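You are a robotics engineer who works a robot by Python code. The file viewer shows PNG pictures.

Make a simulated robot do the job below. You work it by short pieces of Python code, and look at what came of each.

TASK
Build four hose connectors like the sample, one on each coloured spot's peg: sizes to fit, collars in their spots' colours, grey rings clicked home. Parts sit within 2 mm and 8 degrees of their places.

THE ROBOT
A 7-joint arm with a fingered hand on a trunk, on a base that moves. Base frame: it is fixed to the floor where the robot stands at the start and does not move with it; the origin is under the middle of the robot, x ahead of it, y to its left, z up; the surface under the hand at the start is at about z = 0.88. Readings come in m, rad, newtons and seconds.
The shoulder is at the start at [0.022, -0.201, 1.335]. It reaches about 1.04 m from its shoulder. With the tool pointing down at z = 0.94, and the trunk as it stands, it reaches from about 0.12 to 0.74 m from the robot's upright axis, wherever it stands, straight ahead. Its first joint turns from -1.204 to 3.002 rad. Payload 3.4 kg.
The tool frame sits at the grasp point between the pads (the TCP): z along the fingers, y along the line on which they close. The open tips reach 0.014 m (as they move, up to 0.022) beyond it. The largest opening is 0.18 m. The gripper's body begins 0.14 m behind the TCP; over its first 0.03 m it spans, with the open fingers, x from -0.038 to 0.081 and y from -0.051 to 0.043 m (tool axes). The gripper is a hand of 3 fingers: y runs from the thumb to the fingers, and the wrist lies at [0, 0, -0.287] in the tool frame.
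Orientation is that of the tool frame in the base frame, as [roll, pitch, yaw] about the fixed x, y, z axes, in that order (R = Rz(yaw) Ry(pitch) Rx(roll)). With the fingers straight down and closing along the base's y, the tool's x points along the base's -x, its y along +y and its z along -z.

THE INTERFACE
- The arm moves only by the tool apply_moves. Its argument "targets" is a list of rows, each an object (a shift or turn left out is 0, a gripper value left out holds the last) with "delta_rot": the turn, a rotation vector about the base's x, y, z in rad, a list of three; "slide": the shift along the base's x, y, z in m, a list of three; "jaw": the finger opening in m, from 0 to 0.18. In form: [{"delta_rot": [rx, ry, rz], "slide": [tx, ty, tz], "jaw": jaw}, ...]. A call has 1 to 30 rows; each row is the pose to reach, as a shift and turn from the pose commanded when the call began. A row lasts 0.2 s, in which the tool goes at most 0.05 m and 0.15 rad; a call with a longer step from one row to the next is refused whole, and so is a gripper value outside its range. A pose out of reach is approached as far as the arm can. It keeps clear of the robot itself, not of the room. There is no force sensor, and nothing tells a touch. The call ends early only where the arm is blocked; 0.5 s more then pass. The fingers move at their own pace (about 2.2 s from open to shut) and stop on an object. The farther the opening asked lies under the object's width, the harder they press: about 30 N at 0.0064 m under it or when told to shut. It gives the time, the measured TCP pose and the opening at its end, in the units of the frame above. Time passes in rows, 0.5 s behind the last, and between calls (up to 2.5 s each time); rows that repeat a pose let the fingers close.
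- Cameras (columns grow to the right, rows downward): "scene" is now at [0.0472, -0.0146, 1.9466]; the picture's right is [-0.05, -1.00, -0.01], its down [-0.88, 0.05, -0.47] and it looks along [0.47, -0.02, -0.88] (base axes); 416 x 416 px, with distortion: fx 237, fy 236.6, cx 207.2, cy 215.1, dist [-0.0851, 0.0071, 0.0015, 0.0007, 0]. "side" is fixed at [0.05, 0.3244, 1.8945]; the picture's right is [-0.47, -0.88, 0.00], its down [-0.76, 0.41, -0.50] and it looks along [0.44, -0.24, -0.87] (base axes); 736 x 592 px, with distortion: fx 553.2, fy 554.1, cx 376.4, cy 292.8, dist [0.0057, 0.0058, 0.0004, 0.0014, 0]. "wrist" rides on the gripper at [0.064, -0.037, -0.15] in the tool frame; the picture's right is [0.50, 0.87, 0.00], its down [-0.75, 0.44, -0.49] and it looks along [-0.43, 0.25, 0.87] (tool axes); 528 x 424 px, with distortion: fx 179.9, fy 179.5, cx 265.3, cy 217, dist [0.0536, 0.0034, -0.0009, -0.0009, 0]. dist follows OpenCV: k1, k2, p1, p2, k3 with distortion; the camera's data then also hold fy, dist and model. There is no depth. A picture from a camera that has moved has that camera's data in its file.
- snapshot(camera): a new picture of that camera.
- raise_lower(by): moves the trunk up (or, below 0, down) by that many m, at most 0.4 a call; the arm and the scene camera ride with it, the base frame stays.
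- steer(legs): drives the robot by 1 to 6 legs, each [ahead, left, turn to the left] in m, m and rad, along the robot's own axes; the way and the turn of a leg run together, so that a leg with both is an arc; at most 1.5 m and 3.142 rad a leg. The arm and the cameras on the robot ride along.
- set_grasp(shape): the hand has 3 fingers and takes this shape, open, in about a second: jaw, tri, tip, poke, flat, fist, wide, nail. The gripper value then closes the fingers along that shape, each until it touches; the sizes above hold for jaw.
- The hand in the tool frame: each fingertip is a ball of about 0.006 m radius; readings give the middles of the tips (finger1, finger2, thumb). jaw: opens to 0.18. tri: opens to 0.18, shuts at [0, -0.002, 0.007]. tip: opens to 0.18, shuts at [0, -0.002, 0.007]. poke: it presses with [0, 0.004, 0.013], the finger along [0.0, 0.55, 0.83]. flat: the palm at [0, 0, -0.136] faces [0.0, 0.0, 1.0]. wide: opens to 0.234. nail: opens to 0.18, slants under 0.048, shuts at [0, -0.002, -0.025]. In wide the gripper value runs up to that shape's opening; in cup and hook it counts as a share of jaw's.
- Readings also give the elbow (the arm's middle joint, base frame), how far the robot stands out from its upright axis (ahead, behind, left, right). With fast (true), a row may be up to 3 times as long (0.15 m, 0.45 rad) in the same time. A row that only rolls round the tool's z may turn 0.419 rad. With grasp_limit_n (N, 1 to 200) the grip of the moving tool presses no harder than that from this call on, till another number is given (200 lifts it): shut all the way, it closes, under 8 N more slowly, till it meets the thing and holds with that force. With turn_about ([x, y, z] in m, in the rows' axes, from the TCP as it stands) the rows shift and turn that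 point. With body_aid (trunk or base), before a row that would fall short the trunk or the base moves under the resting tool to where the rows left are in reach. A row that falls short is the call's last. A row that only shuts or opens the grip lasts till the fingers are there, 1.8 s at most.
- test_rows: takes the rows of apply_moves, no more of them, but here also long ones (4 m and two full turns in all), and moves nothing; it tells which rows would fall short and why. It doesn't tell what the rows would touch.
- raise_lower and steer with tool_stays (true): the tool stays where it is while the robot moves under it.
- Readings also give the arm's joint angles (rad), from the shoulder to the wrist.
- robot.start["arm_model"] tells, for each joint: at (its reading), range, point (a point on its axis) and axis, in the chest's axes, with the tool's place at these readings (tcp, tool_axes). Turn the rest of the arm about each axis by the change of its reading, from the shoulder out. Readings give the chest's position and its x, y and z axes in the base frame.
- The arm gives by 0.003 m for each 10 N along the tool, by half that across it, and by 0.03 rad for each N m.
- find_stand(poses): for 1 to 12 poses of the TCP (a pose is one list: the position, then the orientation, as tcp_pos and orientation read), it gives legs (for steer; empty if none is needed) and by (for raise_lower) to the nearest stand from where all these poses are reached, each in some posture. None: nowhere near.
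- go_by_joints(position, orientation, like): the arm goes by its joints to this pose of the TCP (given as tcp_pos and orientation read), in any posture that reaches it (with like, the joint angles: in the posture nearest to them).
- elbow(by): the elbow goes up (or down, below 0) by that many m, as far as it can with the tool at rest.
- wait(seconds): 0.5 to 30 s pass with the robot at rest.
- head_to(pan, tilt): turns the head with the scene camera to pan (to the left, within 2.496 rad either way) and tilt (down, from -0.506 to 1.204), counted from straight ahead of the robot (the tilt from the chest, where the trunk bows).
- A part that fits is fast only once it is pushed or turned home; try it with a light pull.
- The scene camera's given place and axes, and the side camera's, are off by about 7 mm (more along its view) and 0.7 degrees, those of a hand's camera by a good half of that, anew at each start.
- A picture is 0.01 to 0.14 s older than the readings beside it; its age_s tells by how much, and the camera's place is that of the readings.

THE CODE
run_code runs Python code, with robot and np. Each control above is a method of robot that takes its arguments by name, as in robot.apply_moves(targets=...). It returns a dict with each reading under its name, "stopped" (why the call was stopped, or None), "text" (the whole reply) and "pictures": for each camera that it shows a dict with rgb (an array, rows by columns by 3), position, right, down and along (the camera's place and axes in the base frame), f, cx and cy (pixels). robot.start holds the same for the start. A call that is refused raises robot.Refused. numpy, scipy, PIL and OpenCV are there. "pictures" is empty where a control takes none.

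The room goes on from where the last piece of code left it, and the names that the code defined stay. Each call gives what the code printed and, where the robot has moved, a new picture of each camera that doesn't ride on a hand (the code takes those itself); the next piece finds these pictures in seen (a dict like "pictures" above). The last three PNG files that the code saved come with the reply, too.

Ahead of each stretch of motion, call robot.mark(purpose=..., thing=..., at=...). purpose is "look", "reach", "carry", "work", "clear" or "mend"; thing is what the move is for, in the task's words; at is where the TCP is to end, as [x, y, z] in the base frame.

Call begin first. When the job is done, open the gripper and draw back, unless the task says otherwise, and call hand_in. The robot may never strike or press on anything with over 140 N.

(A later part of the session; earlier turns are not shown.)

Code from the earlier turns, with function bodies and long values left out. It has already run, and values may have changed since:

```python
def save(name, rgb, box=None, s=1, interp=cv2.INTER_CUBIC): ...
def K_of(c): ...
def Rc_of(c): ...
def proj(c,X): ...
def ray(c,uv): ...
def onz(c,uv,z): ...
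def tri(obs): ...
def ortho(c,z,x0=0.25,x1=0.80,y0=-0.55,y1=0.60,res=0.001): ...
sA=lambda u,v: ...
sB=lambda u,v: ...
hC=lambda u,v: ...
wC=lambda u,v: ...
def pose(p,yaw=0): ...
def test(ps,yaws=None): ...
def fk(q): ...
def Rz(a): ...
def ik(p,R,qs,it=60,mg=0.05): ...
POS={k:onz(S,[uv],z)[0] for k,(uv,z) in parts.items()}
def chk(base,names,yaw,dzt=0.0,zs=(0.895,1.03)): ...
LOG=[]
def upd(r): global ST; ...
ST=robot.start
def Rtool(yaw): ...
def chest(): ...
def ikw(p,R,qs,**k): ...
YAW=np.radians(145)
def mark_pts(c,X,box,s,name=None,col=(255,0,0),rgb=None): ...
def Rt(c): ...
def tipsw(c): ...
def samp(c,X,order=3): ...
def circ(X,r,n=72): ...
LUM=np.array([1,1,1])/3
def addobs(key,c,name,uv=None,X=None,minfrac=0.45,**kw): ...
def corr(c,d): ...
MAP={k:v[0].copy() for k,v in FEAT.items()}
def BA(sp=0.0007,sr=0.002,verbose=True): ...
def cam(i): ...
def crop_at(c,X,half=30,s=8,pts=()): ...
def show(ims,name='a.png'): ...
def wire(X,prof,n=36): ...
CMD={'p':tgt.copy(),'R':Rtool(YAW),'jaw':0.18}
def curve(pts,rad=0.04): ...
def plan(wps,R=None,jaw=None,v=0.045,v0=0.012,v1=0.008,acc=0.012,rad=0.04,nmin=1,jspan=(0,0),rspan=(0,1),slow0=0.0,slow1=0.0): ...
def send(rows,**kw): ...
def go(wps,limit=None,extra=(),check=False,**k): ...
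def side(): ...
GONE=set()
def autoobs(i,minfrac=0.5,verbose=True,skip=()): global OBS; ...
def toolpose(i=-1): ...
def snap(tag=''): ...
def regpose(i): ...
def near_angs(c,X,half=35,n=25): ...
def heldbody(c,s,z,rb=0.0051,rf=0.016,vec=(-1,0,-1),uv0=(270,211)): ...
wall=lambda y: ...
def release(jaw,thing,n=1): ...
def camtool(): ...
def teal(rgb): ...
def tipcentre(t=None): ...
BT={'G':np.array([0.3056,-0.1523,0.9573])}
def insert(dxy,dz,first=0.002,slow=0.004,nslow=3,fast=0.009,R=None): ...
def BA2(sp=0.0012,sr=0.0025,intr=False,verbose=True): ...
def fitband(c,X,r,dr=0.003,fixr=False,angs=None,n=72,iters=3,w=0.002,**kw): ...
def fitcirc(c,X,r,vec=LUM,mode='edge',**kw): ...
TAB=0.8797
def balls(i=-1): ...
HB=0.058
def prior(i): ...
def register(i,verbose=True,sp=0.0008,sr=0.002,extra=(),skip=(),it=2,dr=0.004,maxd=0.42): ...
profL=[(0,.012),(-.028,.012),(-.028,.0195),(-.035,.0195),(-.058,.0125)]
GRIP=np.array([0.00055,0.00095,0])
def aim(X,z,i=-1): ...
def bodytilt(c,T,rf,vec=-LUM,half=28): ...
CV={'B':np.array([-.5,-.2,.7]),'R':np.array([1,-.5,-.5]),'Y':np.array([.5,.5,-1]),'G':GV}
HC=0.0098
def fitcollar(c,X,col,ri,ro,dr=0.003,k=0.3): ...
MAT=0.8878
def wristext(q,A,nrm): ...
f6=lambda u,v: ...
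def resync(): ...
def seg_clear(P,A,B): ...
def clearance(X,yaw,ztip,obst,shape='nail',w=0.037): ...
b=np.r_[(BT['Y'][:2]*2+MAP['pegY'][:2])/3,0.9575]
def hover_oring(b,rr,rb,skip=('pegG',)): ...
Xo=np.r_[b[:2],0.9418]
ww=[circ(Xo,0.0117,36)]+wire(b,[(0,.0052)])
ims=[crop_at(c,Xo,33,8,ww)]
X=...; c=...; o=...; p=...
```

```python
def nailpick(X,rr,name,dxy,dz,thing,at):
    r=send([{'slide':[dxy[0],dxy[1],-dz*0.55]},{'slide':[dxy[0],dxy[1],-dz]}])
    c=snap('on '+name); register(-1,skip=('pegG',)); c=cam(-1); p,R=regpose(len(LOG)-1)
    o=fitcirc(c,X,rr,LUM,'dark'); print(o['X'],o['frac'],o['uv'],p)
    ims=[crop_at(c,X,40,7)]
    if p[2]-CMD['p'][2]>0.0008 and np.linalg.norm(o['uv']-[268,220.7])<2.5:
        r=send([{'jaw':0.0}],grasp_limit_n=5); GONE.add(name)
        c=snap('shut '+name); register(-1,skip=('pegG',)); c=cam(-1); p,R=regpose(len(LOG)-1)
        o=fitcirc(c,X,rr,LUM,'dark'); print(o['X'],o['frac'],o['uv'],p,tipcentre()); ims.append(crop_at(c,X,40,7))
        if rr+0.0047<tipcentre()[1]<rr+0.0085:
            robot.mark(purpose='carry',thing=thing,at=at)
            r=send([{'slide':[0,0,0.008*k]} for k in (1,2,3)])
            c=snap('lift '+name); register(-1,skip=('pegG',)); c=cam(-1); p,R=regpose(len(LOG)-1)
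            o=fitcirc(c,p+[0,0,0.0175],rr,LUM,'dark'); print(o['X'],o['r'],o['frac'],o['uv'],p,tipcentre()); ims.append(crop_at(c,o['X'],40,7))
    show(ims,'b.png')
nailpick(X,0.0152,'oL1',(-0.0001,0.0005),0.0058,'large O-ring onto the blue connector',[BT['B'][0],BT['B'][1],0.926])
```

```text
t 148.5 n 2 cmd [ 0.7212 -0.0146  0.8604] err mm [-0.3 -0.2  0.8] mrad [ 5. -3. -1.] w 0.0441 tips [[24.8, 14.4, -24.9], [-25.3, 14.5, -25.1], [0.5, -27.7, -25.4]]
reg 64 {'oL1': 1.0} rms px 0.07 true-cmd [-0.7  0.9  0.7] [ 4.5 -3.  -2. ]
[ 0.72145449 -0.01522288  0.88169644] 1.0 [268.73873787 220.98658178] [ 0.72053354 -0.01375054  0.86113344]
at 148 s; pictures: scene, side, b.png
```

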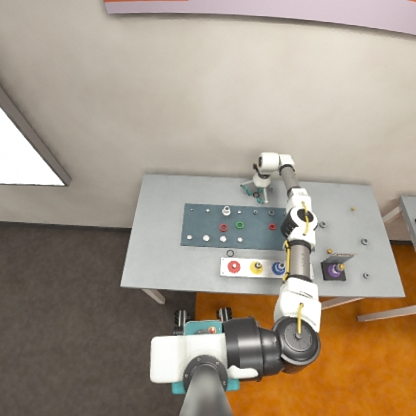

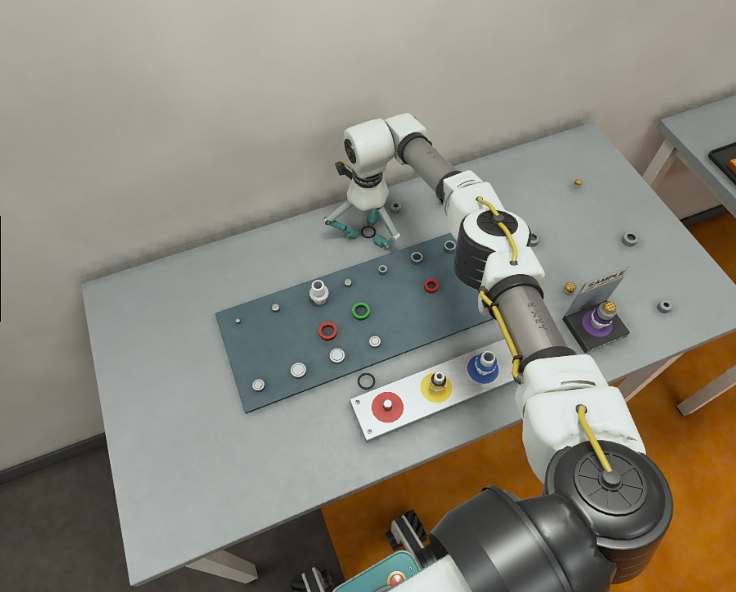

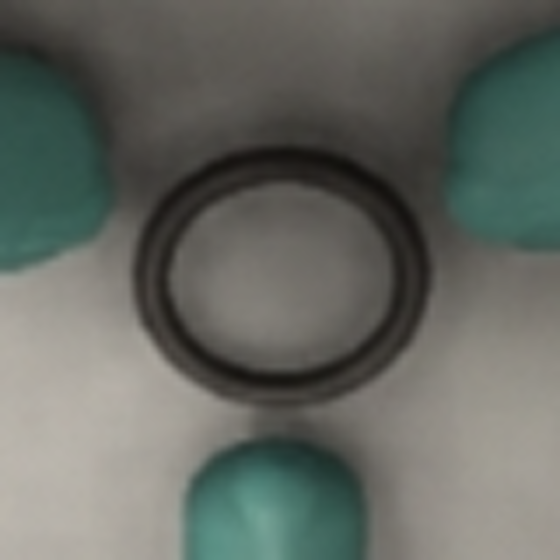

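```python
def nailshut(X,rr,name,dz,thing,at):
    r=send([{'slide':[0,0,-dz]},{'slide':[0,0,-dz],'jaw':0.0}] if dz else [{'jaw':0.0}],grasp_limit_n=5); GONE.add(name)
    c=snap('shut '+name); register(-1,skip=('pegG',)); c=cam(-1); p,R=regpose(len(LOG)-1)
    o=fitcirc(c,X,rr,LUM,'dark'); print(o['X'],o['frac'],o['uv'],p,tipcentre()); ims=[crop_at(c,X,40,7)]
    if rr+0.0047<tipcentre()[1]<rr+0.0085:
        robot.mark(purpose='carry',thing=thing,at=at)
        r=send([{'slide':[0,0,0.008*k]} for k in (1,2,3)])
        c=snap('lift '+name); register(-1,skip=('pegG',)); c=cam(-1); p,R=regpose(len(LOG)-1)
        o=fitcirc(c,p+[0,0,0.0175],rr,LUM,'dark'); print(o['X'],o['r'],o['frac'],o['uv'],p,tipcentre()); ims.append(crop_at(c,o['X'],40,7))
    show(ims,'b.png')
nailshut(X,0.0152,'oL1',0.0009,'large O-ring onto the blue connector',[BT['B'][0],BT['B'][1],0.926])
```

```text
t 149.4 n 2 cmd [ 0.7212 -0.0146  0.8595] err mm [1.4 1.2 2.3] mrad [ 9. -5.  1.] w 0.0297 tips [[18.6, 11.5, -24.2], [-18.9, 9.7, -23.9], [0.3, -20.5, -24.9]]
reg 65 {} rms px 0.00 true-cmd [1.1 2.  2.5] [ 7.4 -3.6  0.1]
[ 0.72274482 -0.01432875  0.88169644] 0.6805555555555556 [268.73718266 221.00747952] [ 0.72230673 -0.01264226  0.86196198] (array([ 0.0003243 ,  0.00071876, -0.02433333]), np.float64(0.02121877387471344))
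t 150.5 n 3 cmd [ 0.7212 -0.0146  0.8835] err mm [ 0.5  0.8 -0.7] mrad [ 2. -4. -1.] w 0.0301 tips [[18.3, 10.2, -25.9], [-17.6, 9.7, -25.9], [0.5, -19.3, -25.9]]
reg 66 {} rms px 0.00 true-cmd [ 0.3  0.6 -0.4] [ 1.4 -3.4 -1.8]
[ 0.72176218 -0.01439947  0.90058037] 0.015368634668493232 0.6805555555555556 [267.29651475 219.46560478] [ 0.72149132 -0.01399147  0.88308037] (array([ 0.00047696,  0.00083407, -0.0259    ]), np.float64(0.02013408307422176))
at 151 s; pictures: scene, side, b.png
```

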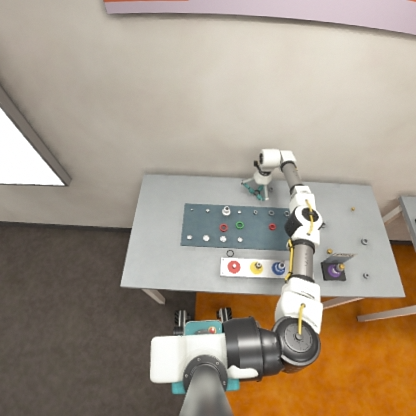

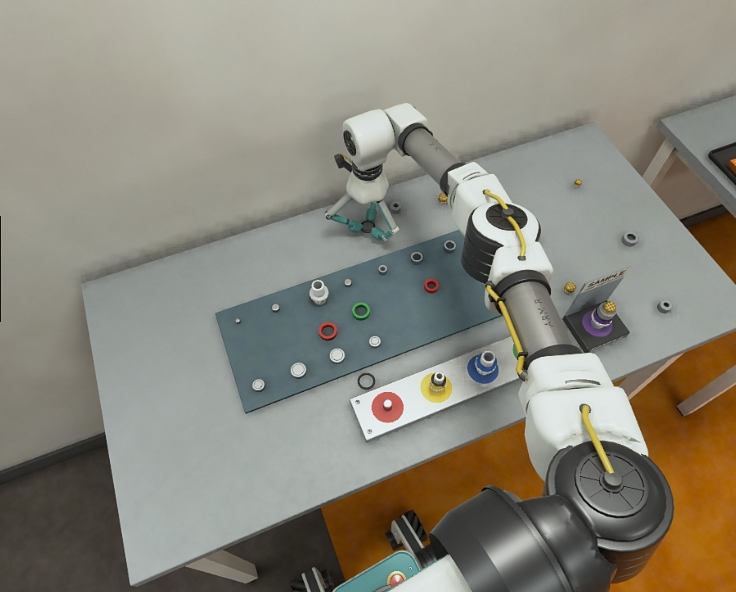

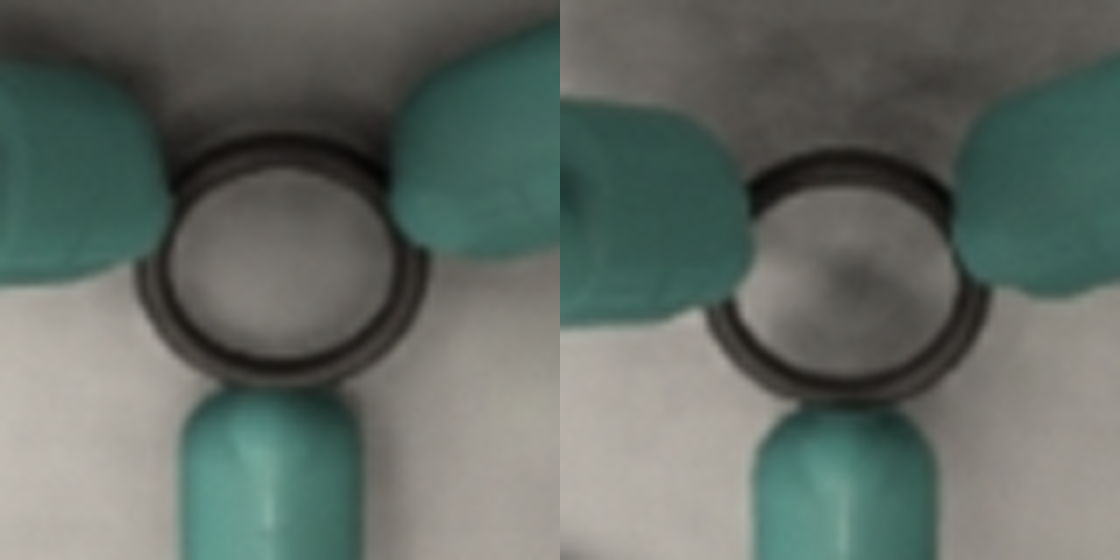

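```python
s=side(); o=fitcirc(s,BT['B'],0.0086,LUM,dr=0.002); print('side B',o['X'].round(4),BT['B'].round(4))
b=np.r_[(BT['B'][:2]+o['X'][:2])/2,0.9575]
r=go([CMD['p']+[0,0,0.085],[b[0]-0.0003,b[1],0.97],[b[0]-0.0003,b[1],0.947]],rad=[0.06,0.018],v=0.04,v1=0.005,acc=0.009,check=True)
Xo=hover_oring(b,0.0153,0.0087,skip=())
```

```text
side B [ 0.3151 -0.0537  0.9575] [ 0.3153 -0.0538  0.9575]
t 154.9 n 15 cmd [ 0.3149 -0.0538  0.947 ] err mm [ 0.5 -2.   0.1] mrad [ 4.  0. -2.] w 0.0301 tips [[18.3, 10.2, -25.9], [-18.0, 10.0, -24.2], [0.5, -19.3, -25.9]]
reg 67 {'pegR': 0.76, 'pegY': 0.69, 'pegB': 0.51} rms px 0.27 true-cmd [-1.5 -1.1 -0.1] [ 2.7  1.9 -0.9]
wrist [ 0.3138 -0.0552  0.9639] 0.65 [267.2 219.1]
side [ 0.3142 -0.0551  0.9639] 0.64 tri [ 0.3141 -0.055   0.9643] [array([-0.1, -0.1]), array([ 0.1, -0. ])] body [ 0.3152 -0.0538  0.9575] tcp [ 0.3134 -0.0549  0.9469] (array([ 0.00020013,  0.00100111, -0.02533333]), np.float64(0.0203033215715303))
at 155 s; pictures: scene, side, b.png
```

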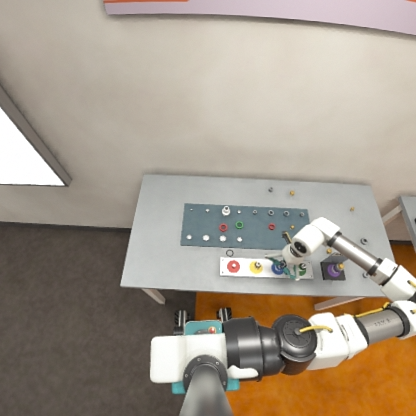

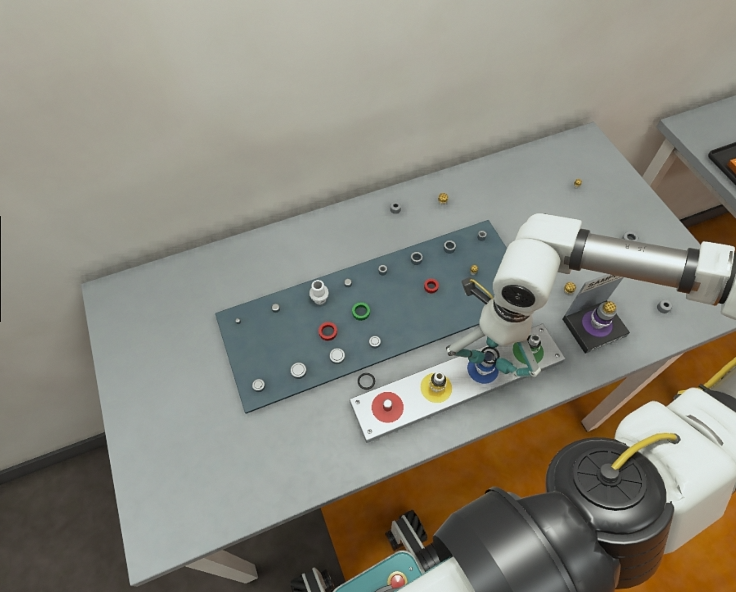

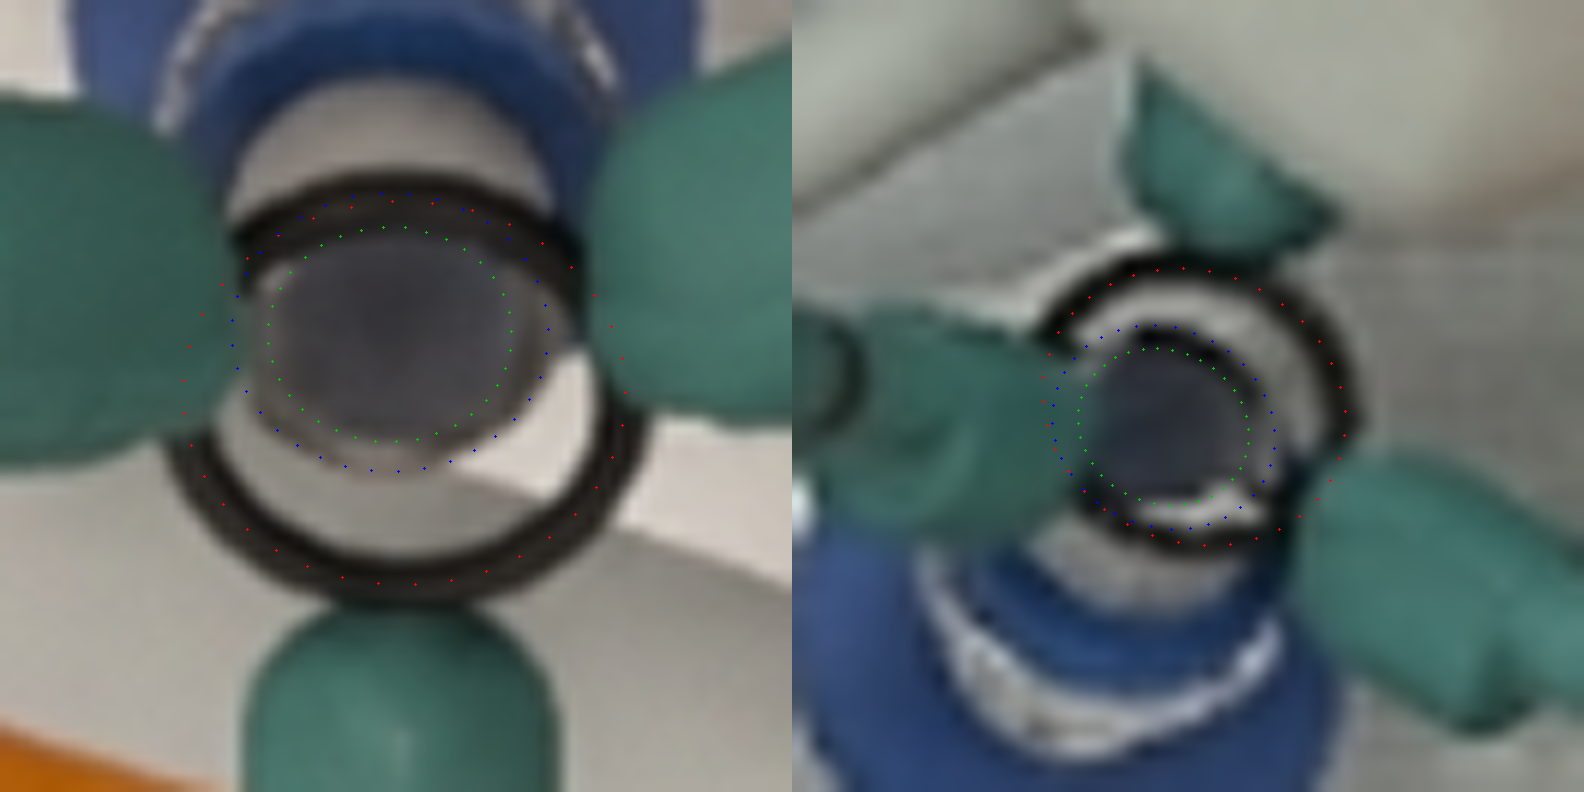

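```python
r=insert((0.0011,0.0008),0.021,first=0.002,slow=0.004)
c=snap('oL1 down'); register(-1); c=cam(-1)
o=fitcirc(c,b,0.0087,LUM,dr=0.002); print('body',o['X'].round(4),o['frac'])
Xo=np.r_[b[:2],0.9418]; ww=[circ(Xo,0.0153,36)]+wire(b,[(0,.0087)]); ims=[crop_at(c,Xo,33,8,ww)]
if o['frac']>0.8 and abs(ST['tcp_pos'][2]-CMD['p'][2])<0.002:
    release(0.045,'O-ring on the blue connector')
    c=snap('oL1 released'); register(-1); ims.append(crop_at(cam(-1),Xo,33,8,ww))
    s=side(); o=fitcirc(s,[0.6087,0.159,MAT+HB],0.0086,LUM,dr=0.003); L2=o['X']; print('L2',L2,o['frac'])
    robot.mark(purpose='reach',thing='large white body on the mat, for the red spot',at=[L2[0],L2[1],L2[2]-0.009])
    r=go([CMD['p']+[0,0,0.07],[L2[0],L2[1],1.02]],R=Rtool(YAW),rspan=(0.25,0.9),rad=0.04,v1=0.012,check=True)
    r=upd(robot.set_grasp(shape='jaw')); CMD['jaw']=0.18
    c=snap('over L2'); register(-1); c=cam(-1); save('a.png',c['rgb'],None,2)
    o=fitcirc(c,L2,0.0086,LUM,dr=0.003); print(o['X'],o['r'],o['frac'])
show(ims,'b.png')
```

```text
t 156.5 n 6 cmd [ 0.316 -0.053  0.926] err mm [1.1 0.1 0.8] mrad [ 3.  0. -0.] w 0.0297 tips [[18.0, 8.8, -26.3], [-18.0, 10.0, -24.2], [0.5, -19.3, -25.9]]
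reg 68 {'pegR': 0.61, 'pegY': 0.62, 'pegB': 0.42, 'pegG': 0.47} rms px 0.32 true-cmd [-0.6  1.4  0.4] [ 2.3  3.2 -2.4]
body [ 0.3161 -0.0519  0.9575] 1.0
t 157.7 n 1 cmd [ 0.316 -0.053  0.926] err mm [1.2 0.3 0.7] mrad [ 4.  0. -2.] w 0.0452 tips [[25.7, 14.7, -25.1], [-25.7, 14.3, -25.5], [0.2, -28.3, -25.1]]
reg 69 {'pegR': 0.62, 'pegY': 0.58, 'pegB': 0.44, 'pegG': 0.72} rms px 0.29 true-cmd [-0.4  1.5  0.3] [ 3.   2.6 -2.5]
L2 [0.6091436  0.15739873 0.9458    ] 1.0
t 160.7 n 12 cmd [0.6091 0.1574 1.02  ] err mm [ 0.5  0.4 -1.3] mrad [ 2.  2. -3.] w 0.0452 tips [[25.7, 14.7, -25.1], [-25.7, 14.3, -25.5], [0.2, -28.3, -25.1]]
reg 70 {'oL2': 1.0} rms px 0.10 true-cmd [ 0.2  1.6 -1. ] [ 2.6  1.7 -3.2]
[0.60913361 0.15697045 0.9458    ] 0.008688996894176427 1.0
at 162 s; pictures: scene, side, a.png, b.png
```

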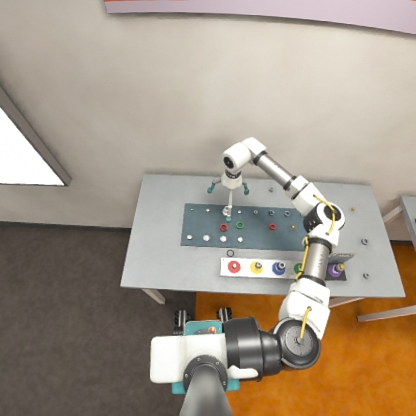

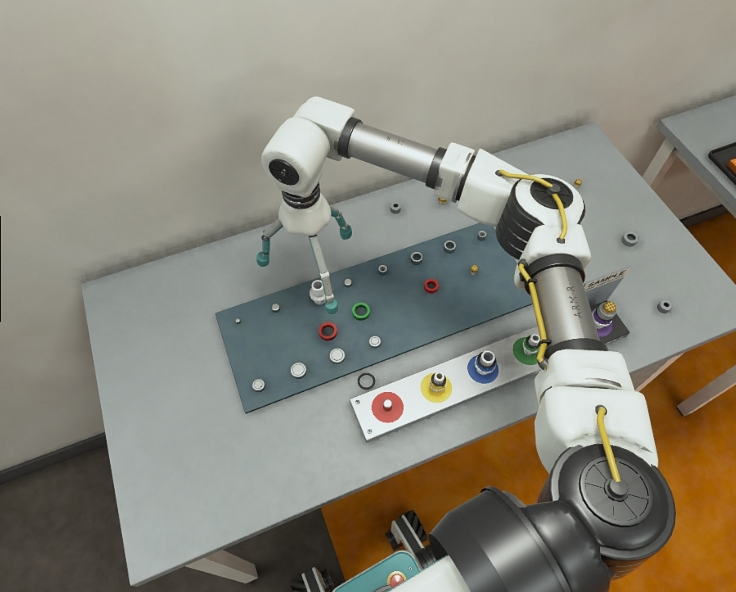

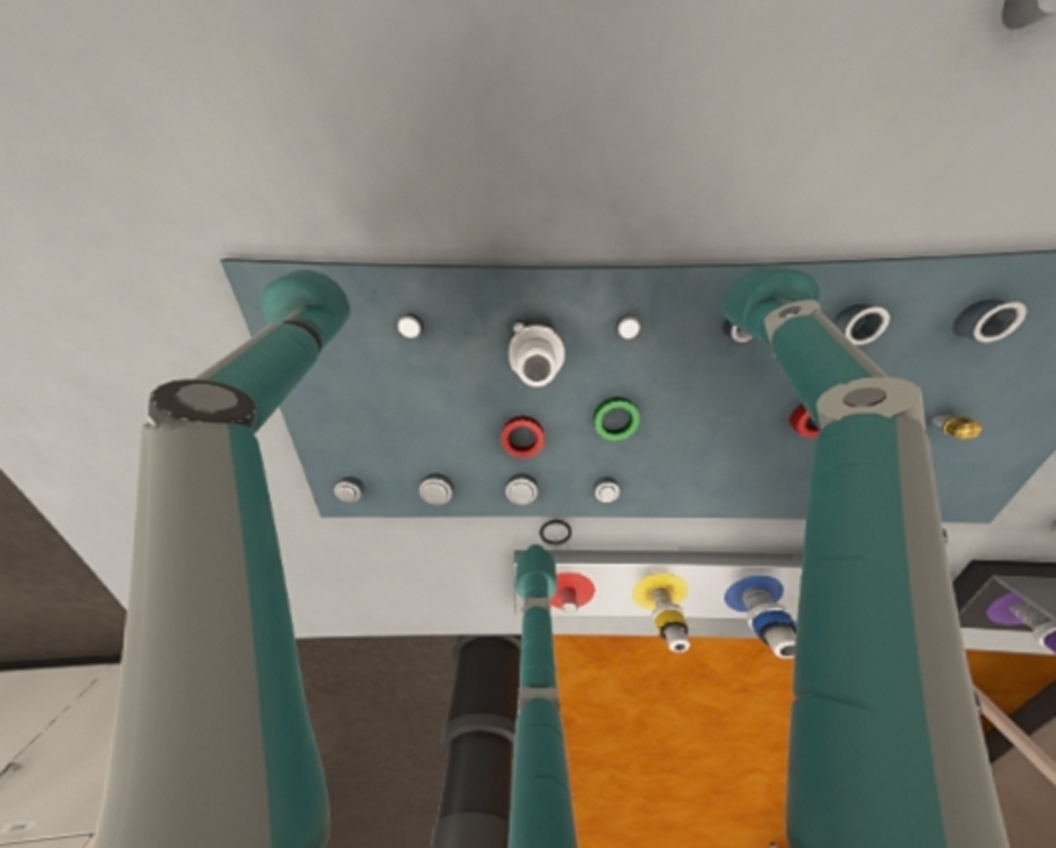

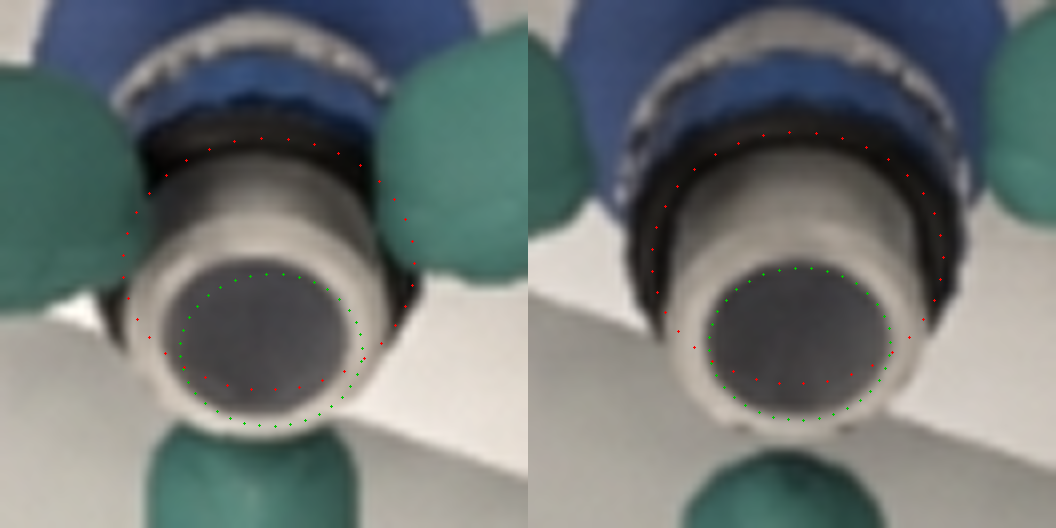

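```python
GRIP2=np.array([0.0009,0.0016,0]); L2=o['X']
p,R=regpose(len(LOG)-1); t=aim(L2-R@(GRIP2-GRIP)*[1,1,0],L2[2]-0.009); d=t-CMD['p']
fr=[0.04,0.12,0.24,0.38,0.53,0.68,0.81,0.92,1.0]
r=send([{'slide':list(map(float,d*[min(1,3*f_),min(1,3*f_),f_])),'jaw':0.04} for f_ in fr])
c=snap('at L2'); register(-1); c=cam(-1); p,R=regpose(len(LOG)-1)
o=fitcirc(c,L2,0.0086,LUM,dr=0.003); d=o['X']-(p+R@GRIP2); print(o['X'],o['r'],o['frac'],o['uv'],'off',(d*1000).round(1))
if o['frac']>0.9 and np.linalg.norm(d[:2])<0.003:
    d*=0.6
    r=send([{'slide':[float(d[0]),float(d[1]),0.0],'jaw':0.0}],grasp_limit_n=7)
    c=snap('closed L2'); register(-1); c=cam(-1); p,R=regpose(len(LOG)-1)
    o=fitcirc(c,L2,0.0086,LUM,dr=0.003); off=o['X']-p; print(o['X'],o['uv'],'offset',(off*1000).round(1),bodytilt(c,o['X'],.0195),tipcentre())
show([crop_at(c,p,50,8,wire(o['X'],profL,24))],'b.png')
```

```text
t 164.7 n 9 cmd [0.6091 0.1572 0.9373] err mm [ 1.5  0.7 -0.2] mrad [ 2.  1. -3.] w 0.0403 tips [[23.3, 13.0, 7.0], [-23.3, 13.3, 7.3], [0.4, -26.6, 6.6]]
reg 71 {'pegR': 0.53, 'pegY': 0.78, 'oL2': 0.56} rms px 0.27 true-cmd [0.3 0.5 0.1] [ 0.2  0.9 -4.5]
[0.60853034 0.1565657  0.9458    ] 0.008789922455113366 1.0 [268.07699024 215.33219106] off [-0.8  0.7  8.4]
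t 165.9 n 1 cmd [0.6087 0.1576 0.9373] err mm [ 1.7 -0.1  0.6] mrad [ 2.  1. -3.] w 0.0213 tips [[14.5, 8.8, 7.0], [-15.4, 7.3, 7.1], [0.3, -16.3, 7.0]]
reg 72 {'pegR': 0.5, 'pegY': 0.69, 'oL2': 0.56} rms px 0.24 true-cmd [ 0.1  0.1 -0.2] [ 1.2  2.3 -3.6]
[0.60870637 0.15575869 0.9458    ] [268.90571531 214.58179374] offset [-0.1 -2.   8.7] (array([0.2, 0.8]), np.float64(0.95)) (array([-7.00373017e-05,  4.76076880e-04,  7.03333333e-03]), np.float64(0.01678015742126516))
at 166 s; pictures: scene, side, b.png
```

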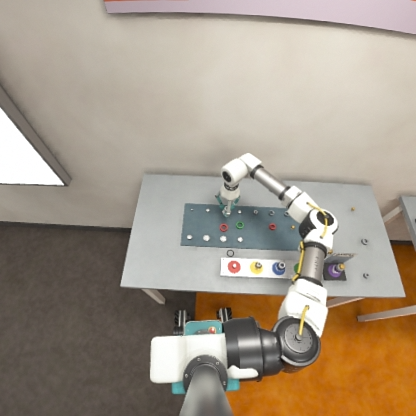

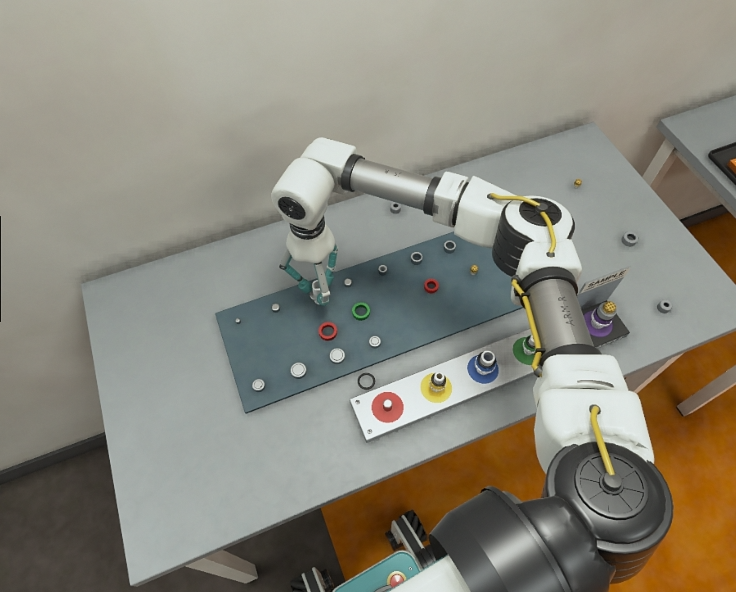

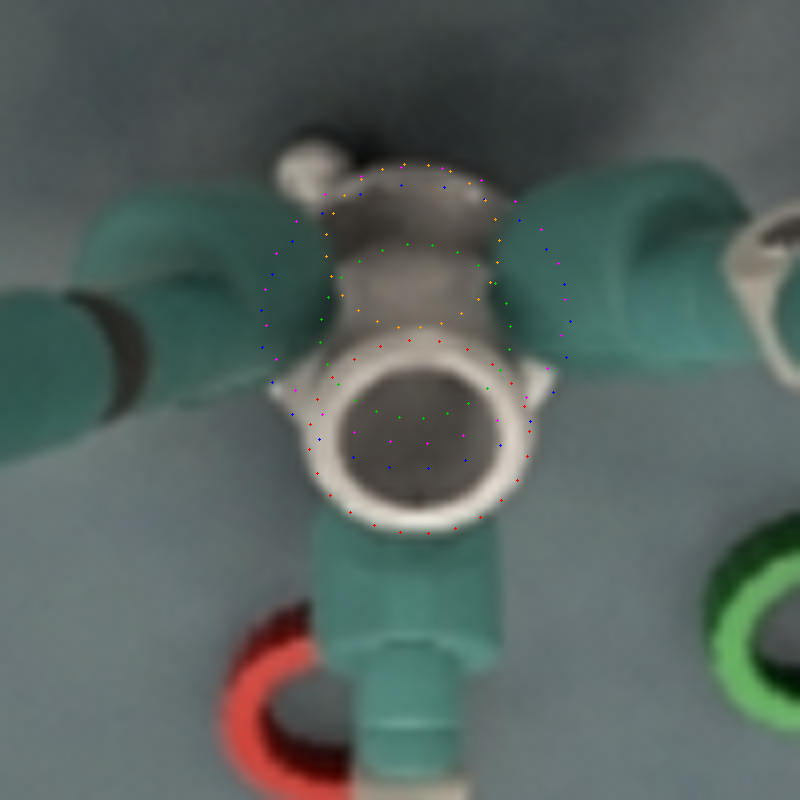

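```python
g=MAP['pegR']
robot.mark(purpose='carry',thing='large white body onto the red spot\'s peg',at=[g[0],g[1],0.948])
tx,ty=g[0]-off[0],g[1]-off[1]-0.0008
r=go([CMD['p']+[0,0,0.065],[tx,ty,1.003],[tx,ty,0.975]],rad=[0.04,0.022],v0=0.008,v1=0.005,acc=0.01,check=True)
c=snap('L2 over R'); register(-1,skip=('pegG',)); c=cam(-1); s=side(); p,R=regpose(len(LOG)-1)
T=heldbody(c,s,p[2]+off[2],rb=0.0087,rf=0.0195,vec=(0,-.7,-.7),uv0=(269,215)); print('peg',g)
show([crop_at(s,g+[0,0,.05],30,14,wire(T,profL,24)+[circ(g,.03,36)]),crop_at(c,g+[0,0,.06],35,12,wire(T,profL,24)+[circ(g,.03,36)])])
```

```text
t 168.7 n 11 cmd [0.335  0.1472 0.975 ] err mm [0.8 1.8 0.3] mrad [ 2.  1. -3.] w 0.0216 tips [[15.0, 8.0, 7.0], [-14.0, 7.7, 6.4], [0.2, -14.7, 7.1]]
reg 73 {'pegR': 0.46, 'pegY': 0.51, 'pegB': 0.72, 'oL2': 1.0, 'disc1': 0.76, 'disc2': 0.93, 'disc3': 1.0} rms px 0.16 true-cmd [0.1 1.9 0.8] [ 1.4  2.9 -3.7]
wrist top [0.3348 0.147  0.9845] uv [269.  214.7] r 0.00881
tri top [0.3348 0.1472 0.9845] [array([-0.2, -0. ]), array([ 0.1, -0. ])]
flange off [  0.5   0.6 -35. ] 0.8
peg [0.33483938 0.14601802 0.89979711]
at 169 s; pictures: scene, side, a.png
```

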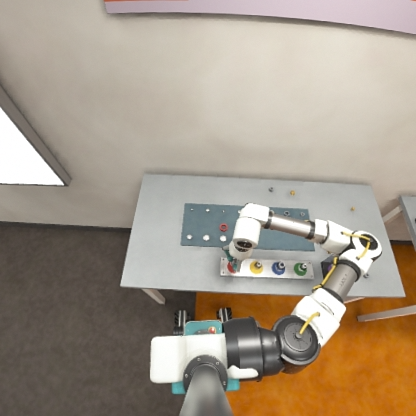

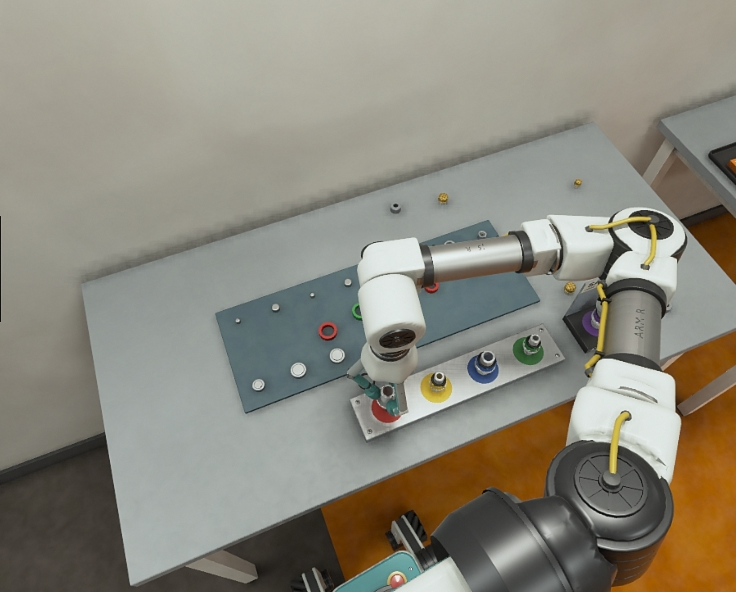

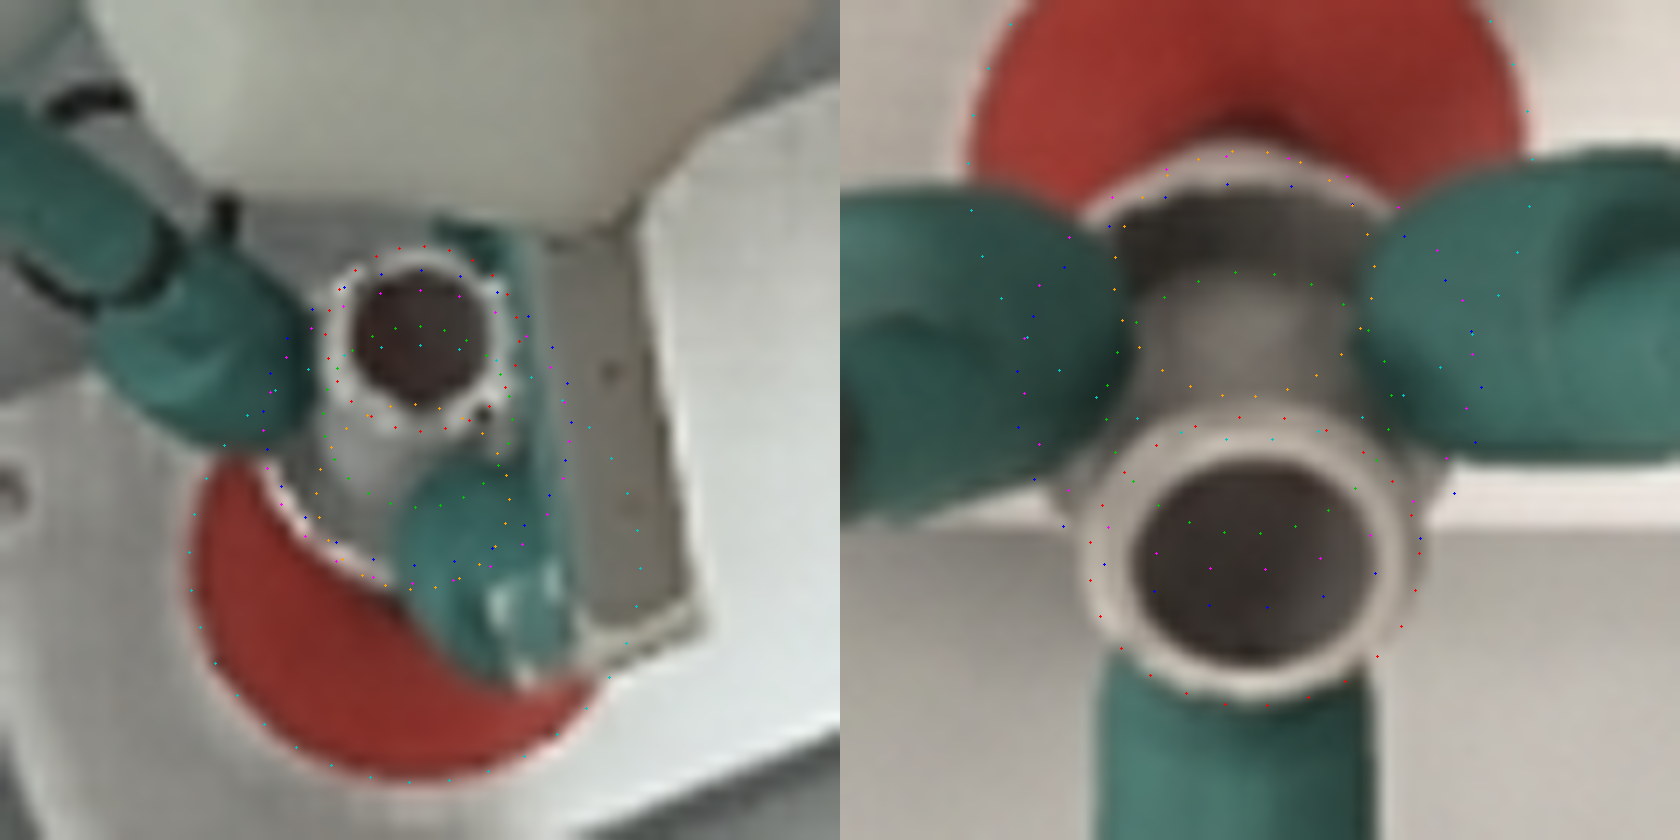

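```python
r=send([{'slide':[-0.0001,-0.0014,-0.0015]},{'slide':[-0.0001,-0.0014,-0.0045]},{'slide':[-0.0001,-0.0014,-0.008]},{'slide':[-0.0001,-0.0014,-0.0115]}])
c=snap('L2 in R'); register(-1,skip=('pegG',)); c=cam(-1); s=side(); p,R=regpose(len(LOG)-1)
T=heldbody(c,s,p[2]+0.0088,rb=0.0087,rf=0.0195,vec=(0,-.7,-.7),uv0=(269,215)); uv=proj(c,T)[0]
if np.linalg.norm(uv-[269,214.7])<1.2 and p[2]-CMD['p'][2]<0.0018:
    dz=T[2]-0.9575+0.0008; d=(g-T)[:2]*0.4
    r=send([{'slide':[float(d[0]),float(d[1]),-float(dz*f_)]} for f_ in (0.4,0.8,1)])
    c=snap('L2 down'); register(-1,skip=('pegG',)); c=cam(-1); s=side()
    T=heldbody(c,s,0.9575,rb=0.0087,rf=0.0195,vec=(0,-.7,-.7),uv0=(269,215))
o=fitcirc(s,POS['colR']*[1,1,0]+[0,0,MAT+HC],0.0128,CV['R']+LUM*.3,dr=0.003); print('colR',o['X'],o['r'],o['frac']); POS['colR']=o['X']
ob={'colGL':(np.array([0.541,0.096]),0.019,0.888,0.898),'disc2':(MAP['disc2'],0.016,0.888,0.90),'disc1':(MAP['disc1'],0.016,0.888,0.90),'disc3':(MAP['disc3'],0.012,0.888,0.90)}
for yaw in range(85,215,10): print(yaw,clearance(POS['colR'],yaw,MAT+0.006,ob,'jaw',0.05))
```

```text
t 170.0 n 4 cmd [0.3349 0.1458 0.9635] err mm [0.  1.8 0.5] mrad [ 2.  2. -3.] w 0.0214 tips [[13.2, 8.4, 7.4], [-14.0, 7.7, 6.4], [0.2, -14.7, 7.1]]
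reg 74 {'pegR': 0.44, 'pegY': 0.53, 'pegB': 0.74, 'oL2': 1.0, 'disc1': 0.64, 'disc2': 0.74, 'disc3': 0.86} rms px 0.19 true-cmd [-0.8  1.8  0.1] [ 1.5  2.4 -3. ]
wrist top [0.3338 0.1456 0.9724] uv [269.  214.7] r 0.00882
tri top [0.3339 0.1458 0.9725] [array([-0.2, -0. ]), array([ 0.1, -0. ])]
flange off [  0.5   0.6 -35. ] 1.0
t 171.1 n 3 cmd [0.3353 0.1459 0.9478] err mm [1.3 0.1 1.2] mrad [ 2.  2. -3.] w 0.021 tips [[13.2, 8.4, 7.4], [-14.0, 7.7, 6.4], [0.2, -14.7, 7.1]]
reg 75 {'pegR': 0.47, 'pegY': 0.49, 'pegB': 0.76, 'oL2': 1.0, 'disc1': 0.56, 'disc2': 0.64, 'disc3': 0.69} rms px 0.32 true-cmd [-0.4  1.8  0.6] [ 1.3  1.9 -3.2]
wrist top [0.3347 0.1458 0.9575] uv [268.9 214.8] r 0.00885
tri top [0.3349 0.1461 0.9578] [array([-0.3, -0.1]), array([ 0.2, -0. ])]
flange off [  0.2   0.3 -35. ] 1.0
colR [0.53127176 0.17581627 0.8976    ] 0.012247081123703764 1.0
85 {'colGL': 27, 'disc2': 21, 'disc1': 34, 'disc3': 36}
95 {'colGL': 22, 'disc2': 15, 'disc1': 34, 'disc3': 38}
105 {'colGL': 17, 'disc2': 8, 'disc1': 36, 'disc3': 43}
115 {'colGL': 14, 'disc2': 2, 'disc1': 40, 'disc3': 47}
125 {'colGL': 12, 'disc2': -3, 'disc1': 45, 'disc3': 53}
135 {'colGL': 13, 'disc2': -6, 'disc1': 50, 'disc3': 59}
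145 {'colGL': 16, 'disc2': -7, 'disc1': 56, 'disc3': 57}
155 {'colGL': 20, 'disc2': -5, 'disc1': 56, 'disc3': 51}
165 {'colGL': 25, 'disc2': -1, 'disc1': 50, 'disc3': 46}
175 {'colGL': 31, 'disc2': 5, 'disc1': 44, 'disc3': 41}
185 {'colGL': 37, 'disc2': 11, 'disc1': 40, 'disc3': 37}
195 {'colGL': 34, 'disc2': 17, 'disc1': 36, 'disc3': 35}
205 {'colGL': 27, 'disc2': 21, 'disc1': 34, 'disc3': 36}
at 171 s; pictures: scene, side
```

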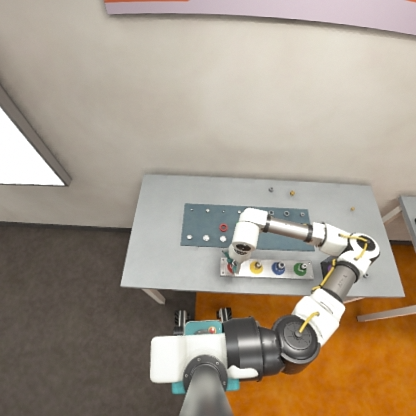

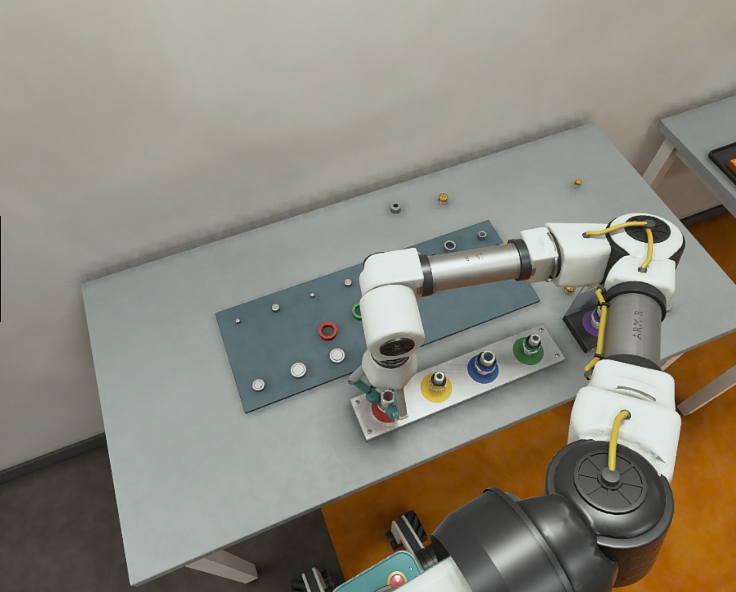

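```python
release(0.042,'large white body on the red peg')
c=snap('L2 released'); register(-1,skip=('pegG',)); o=fitcirc(cam(-1),np.r_[g[:2],0.9575],0.0087,LUM,dr=0.003); BT['R']=o['X']; print('body R',o['X'],o['r'])
X=POS['colR']
robot.mark(purpose='reach',thing='large red collar',at=[X[0],X[1],MAT+0.014])
r=go([CMD['p']+[0,0,0.045],[X[0],X[1],0.985],[X[0],X[1],0.922]],R=Rtool(np.radians(200)),jaw=0.05,jspan=(0.2,1),rspan=(0.15,0.85),rad=[0.02,0.04],v=0.04,check=True)
c=snap('over colR'); register(-1,skip=('pegG',)); c=cam(-1); save('a.png',c['rgb'],None,2)
oi,oo=fitcollar(c,X,'R',0.0128,0.0185)
if oi['frac']>0.8 and np.linalg.norm(oi['X']-X)<0.004 and abs(oi['r']-0.0129)<0.0008:
    X=(oi['X']+oo['X'])/2; t=aim(X,MAT+0.0137); print(t)
    r=go([[t[0],t[1],0.914],t],v=0.015,v1=0.004,acc=0.005,rad=0.005)
    c=snap('at colR'); register(-1,skip=('pegG',)); c=cam(-1); p,R=regpose(len(LOG)-1)
    oi,oo=fitcollar(c,X,'R',0.0128,0.0185); d=oi['X']-(p+R@GRIP); print('off',(d*1000).round(1),p)
    if np.linalg.norm(d[:2])<0.003 and p[2]<MAT+0.0163:
        d*=0.5
        r=send([{'slide':[float(d[0]),float(d[1]),0.0],'jaw':0.0}],grasp_limit_n=9)
        c=snap('closed colR'); register(-1,skip=('pegG',)); c=cam(-1); p,R=regpose(len(LOG)-1)
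        oi,oo=fitcollar(c,X,'R',0.0128,0.0185); offT=R.T@(oi['X']-p); print('offT',(offT*1000).round(1),tipcentre())
show([crop_at(c,X,50,8)],'b.png')
```

```text
t 172.3 n 1 cmd [0.3353 0.1459 0.9478] err mm [ 1.3 -0.1  0.8] mrad [ 2.  1. -3.] w 0.0419 tips [[22.8, 14.5, 6.7], [-23.0, 14.1, 7.6], [-0.4, -26.6, 6.8]]
reg 76 {'pegR': 0.39, 'pegY': 0.47, 'pegB': 0.76, 'oL2': 1.0, 'disc1': 0.54, 'disc2': 0.64, 'disc3': 0.69} rms px 0.31 true-cmd [-0.5  1.6  0.3] [ 1.2  1.7 -3.1]
body R [0.33468217 0.14591662 0.9575    ] 0.008820932327483223
t 175.0 n 11 cmd [0.5313 0.1758 0.922 ] err mm [-0.1  0.5  0.3] mrad [-2.  4.  1.] w 0.0499 tips [[26.6, 16.3, 6.8], [-26.8, 15.1, 6.8], [-0.2, -30.8, 6.7]]
reg 77 {'pegR': 0.54, 'pegY': 0.65, 'oL2': 0.96, 'disc1': 1.0, 'disc2': 1.0} rms px 0.29 true-cmd [-0.8  1.1 -0.2] [-4.4  2.5 -0.1]
collar in [0.5311 0.1756 0.8976] 0.0128 0.99 [267.7 199.9] out [0.5311 0.1756 0.8976] 0.0186 0.89
[0.53106971 0.17520437 0.90160214]
t 176.0 n 3 cmd [0.5311 0.1752 0.9016] err mm [0.5 1.6 1.1] mrad [ 0.  4. -1.] w 0.05 tips [[26.6, 16.3, 6.8], [-26.8, 15.1, 6.8], [-0.2, -30.8, 6.7]]
reg 78 {'pegR': 0.5, 'pegY': 0.69, 'pegB': 0.4, 'oL2': 0.96, 'disc1': 1.0} rms px 0.35 true-cmd [-0.9  1.   0.9] [-1.   2.7 -1.9]
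collar in [0.5313 0.1757 0.8976] 0.0126 1.0 [267.8 207.5] out [0.5311 0.1754 0.8976] 0.0185 0.99
off [ 0.2  0.2 -4.9] [0.5302162  0.17618486 0.90248131]
t 177.6 n 1 cmd [0.5312 0.1753 0.9016] err mm [0.3 1.6 0.7] mrad [-2.  4. -1.] w 0.0344 tips [[19.2, 12.0, 7.1], [-19.5, 11.8, 6.6], [0.3, -21.1, 6.4]]
reg 79 {'pegR': 0.43, 'pegY': 0.69, 'pegB': 0.38, 'oL2': 0.99, 'disc1': 1.0} rms px 0.34 true-cmd [-1.1  1.   0.5] [-1.4  2.2 -1.8]
collar in [0.5317 0.1748 0.8976] 0.0126 0.97 [268.9 208. ] out [0.5315 0.1747 0.8976] 0.0184 0.89
offT [1.  1.9 4.5] (array([-9.40357347e-05,  1.07091466e-03,  6.70000000e-03]), np.float64(0.02217441591583674))
at 178 s; pictures: scene, side, a.png, b.png
```

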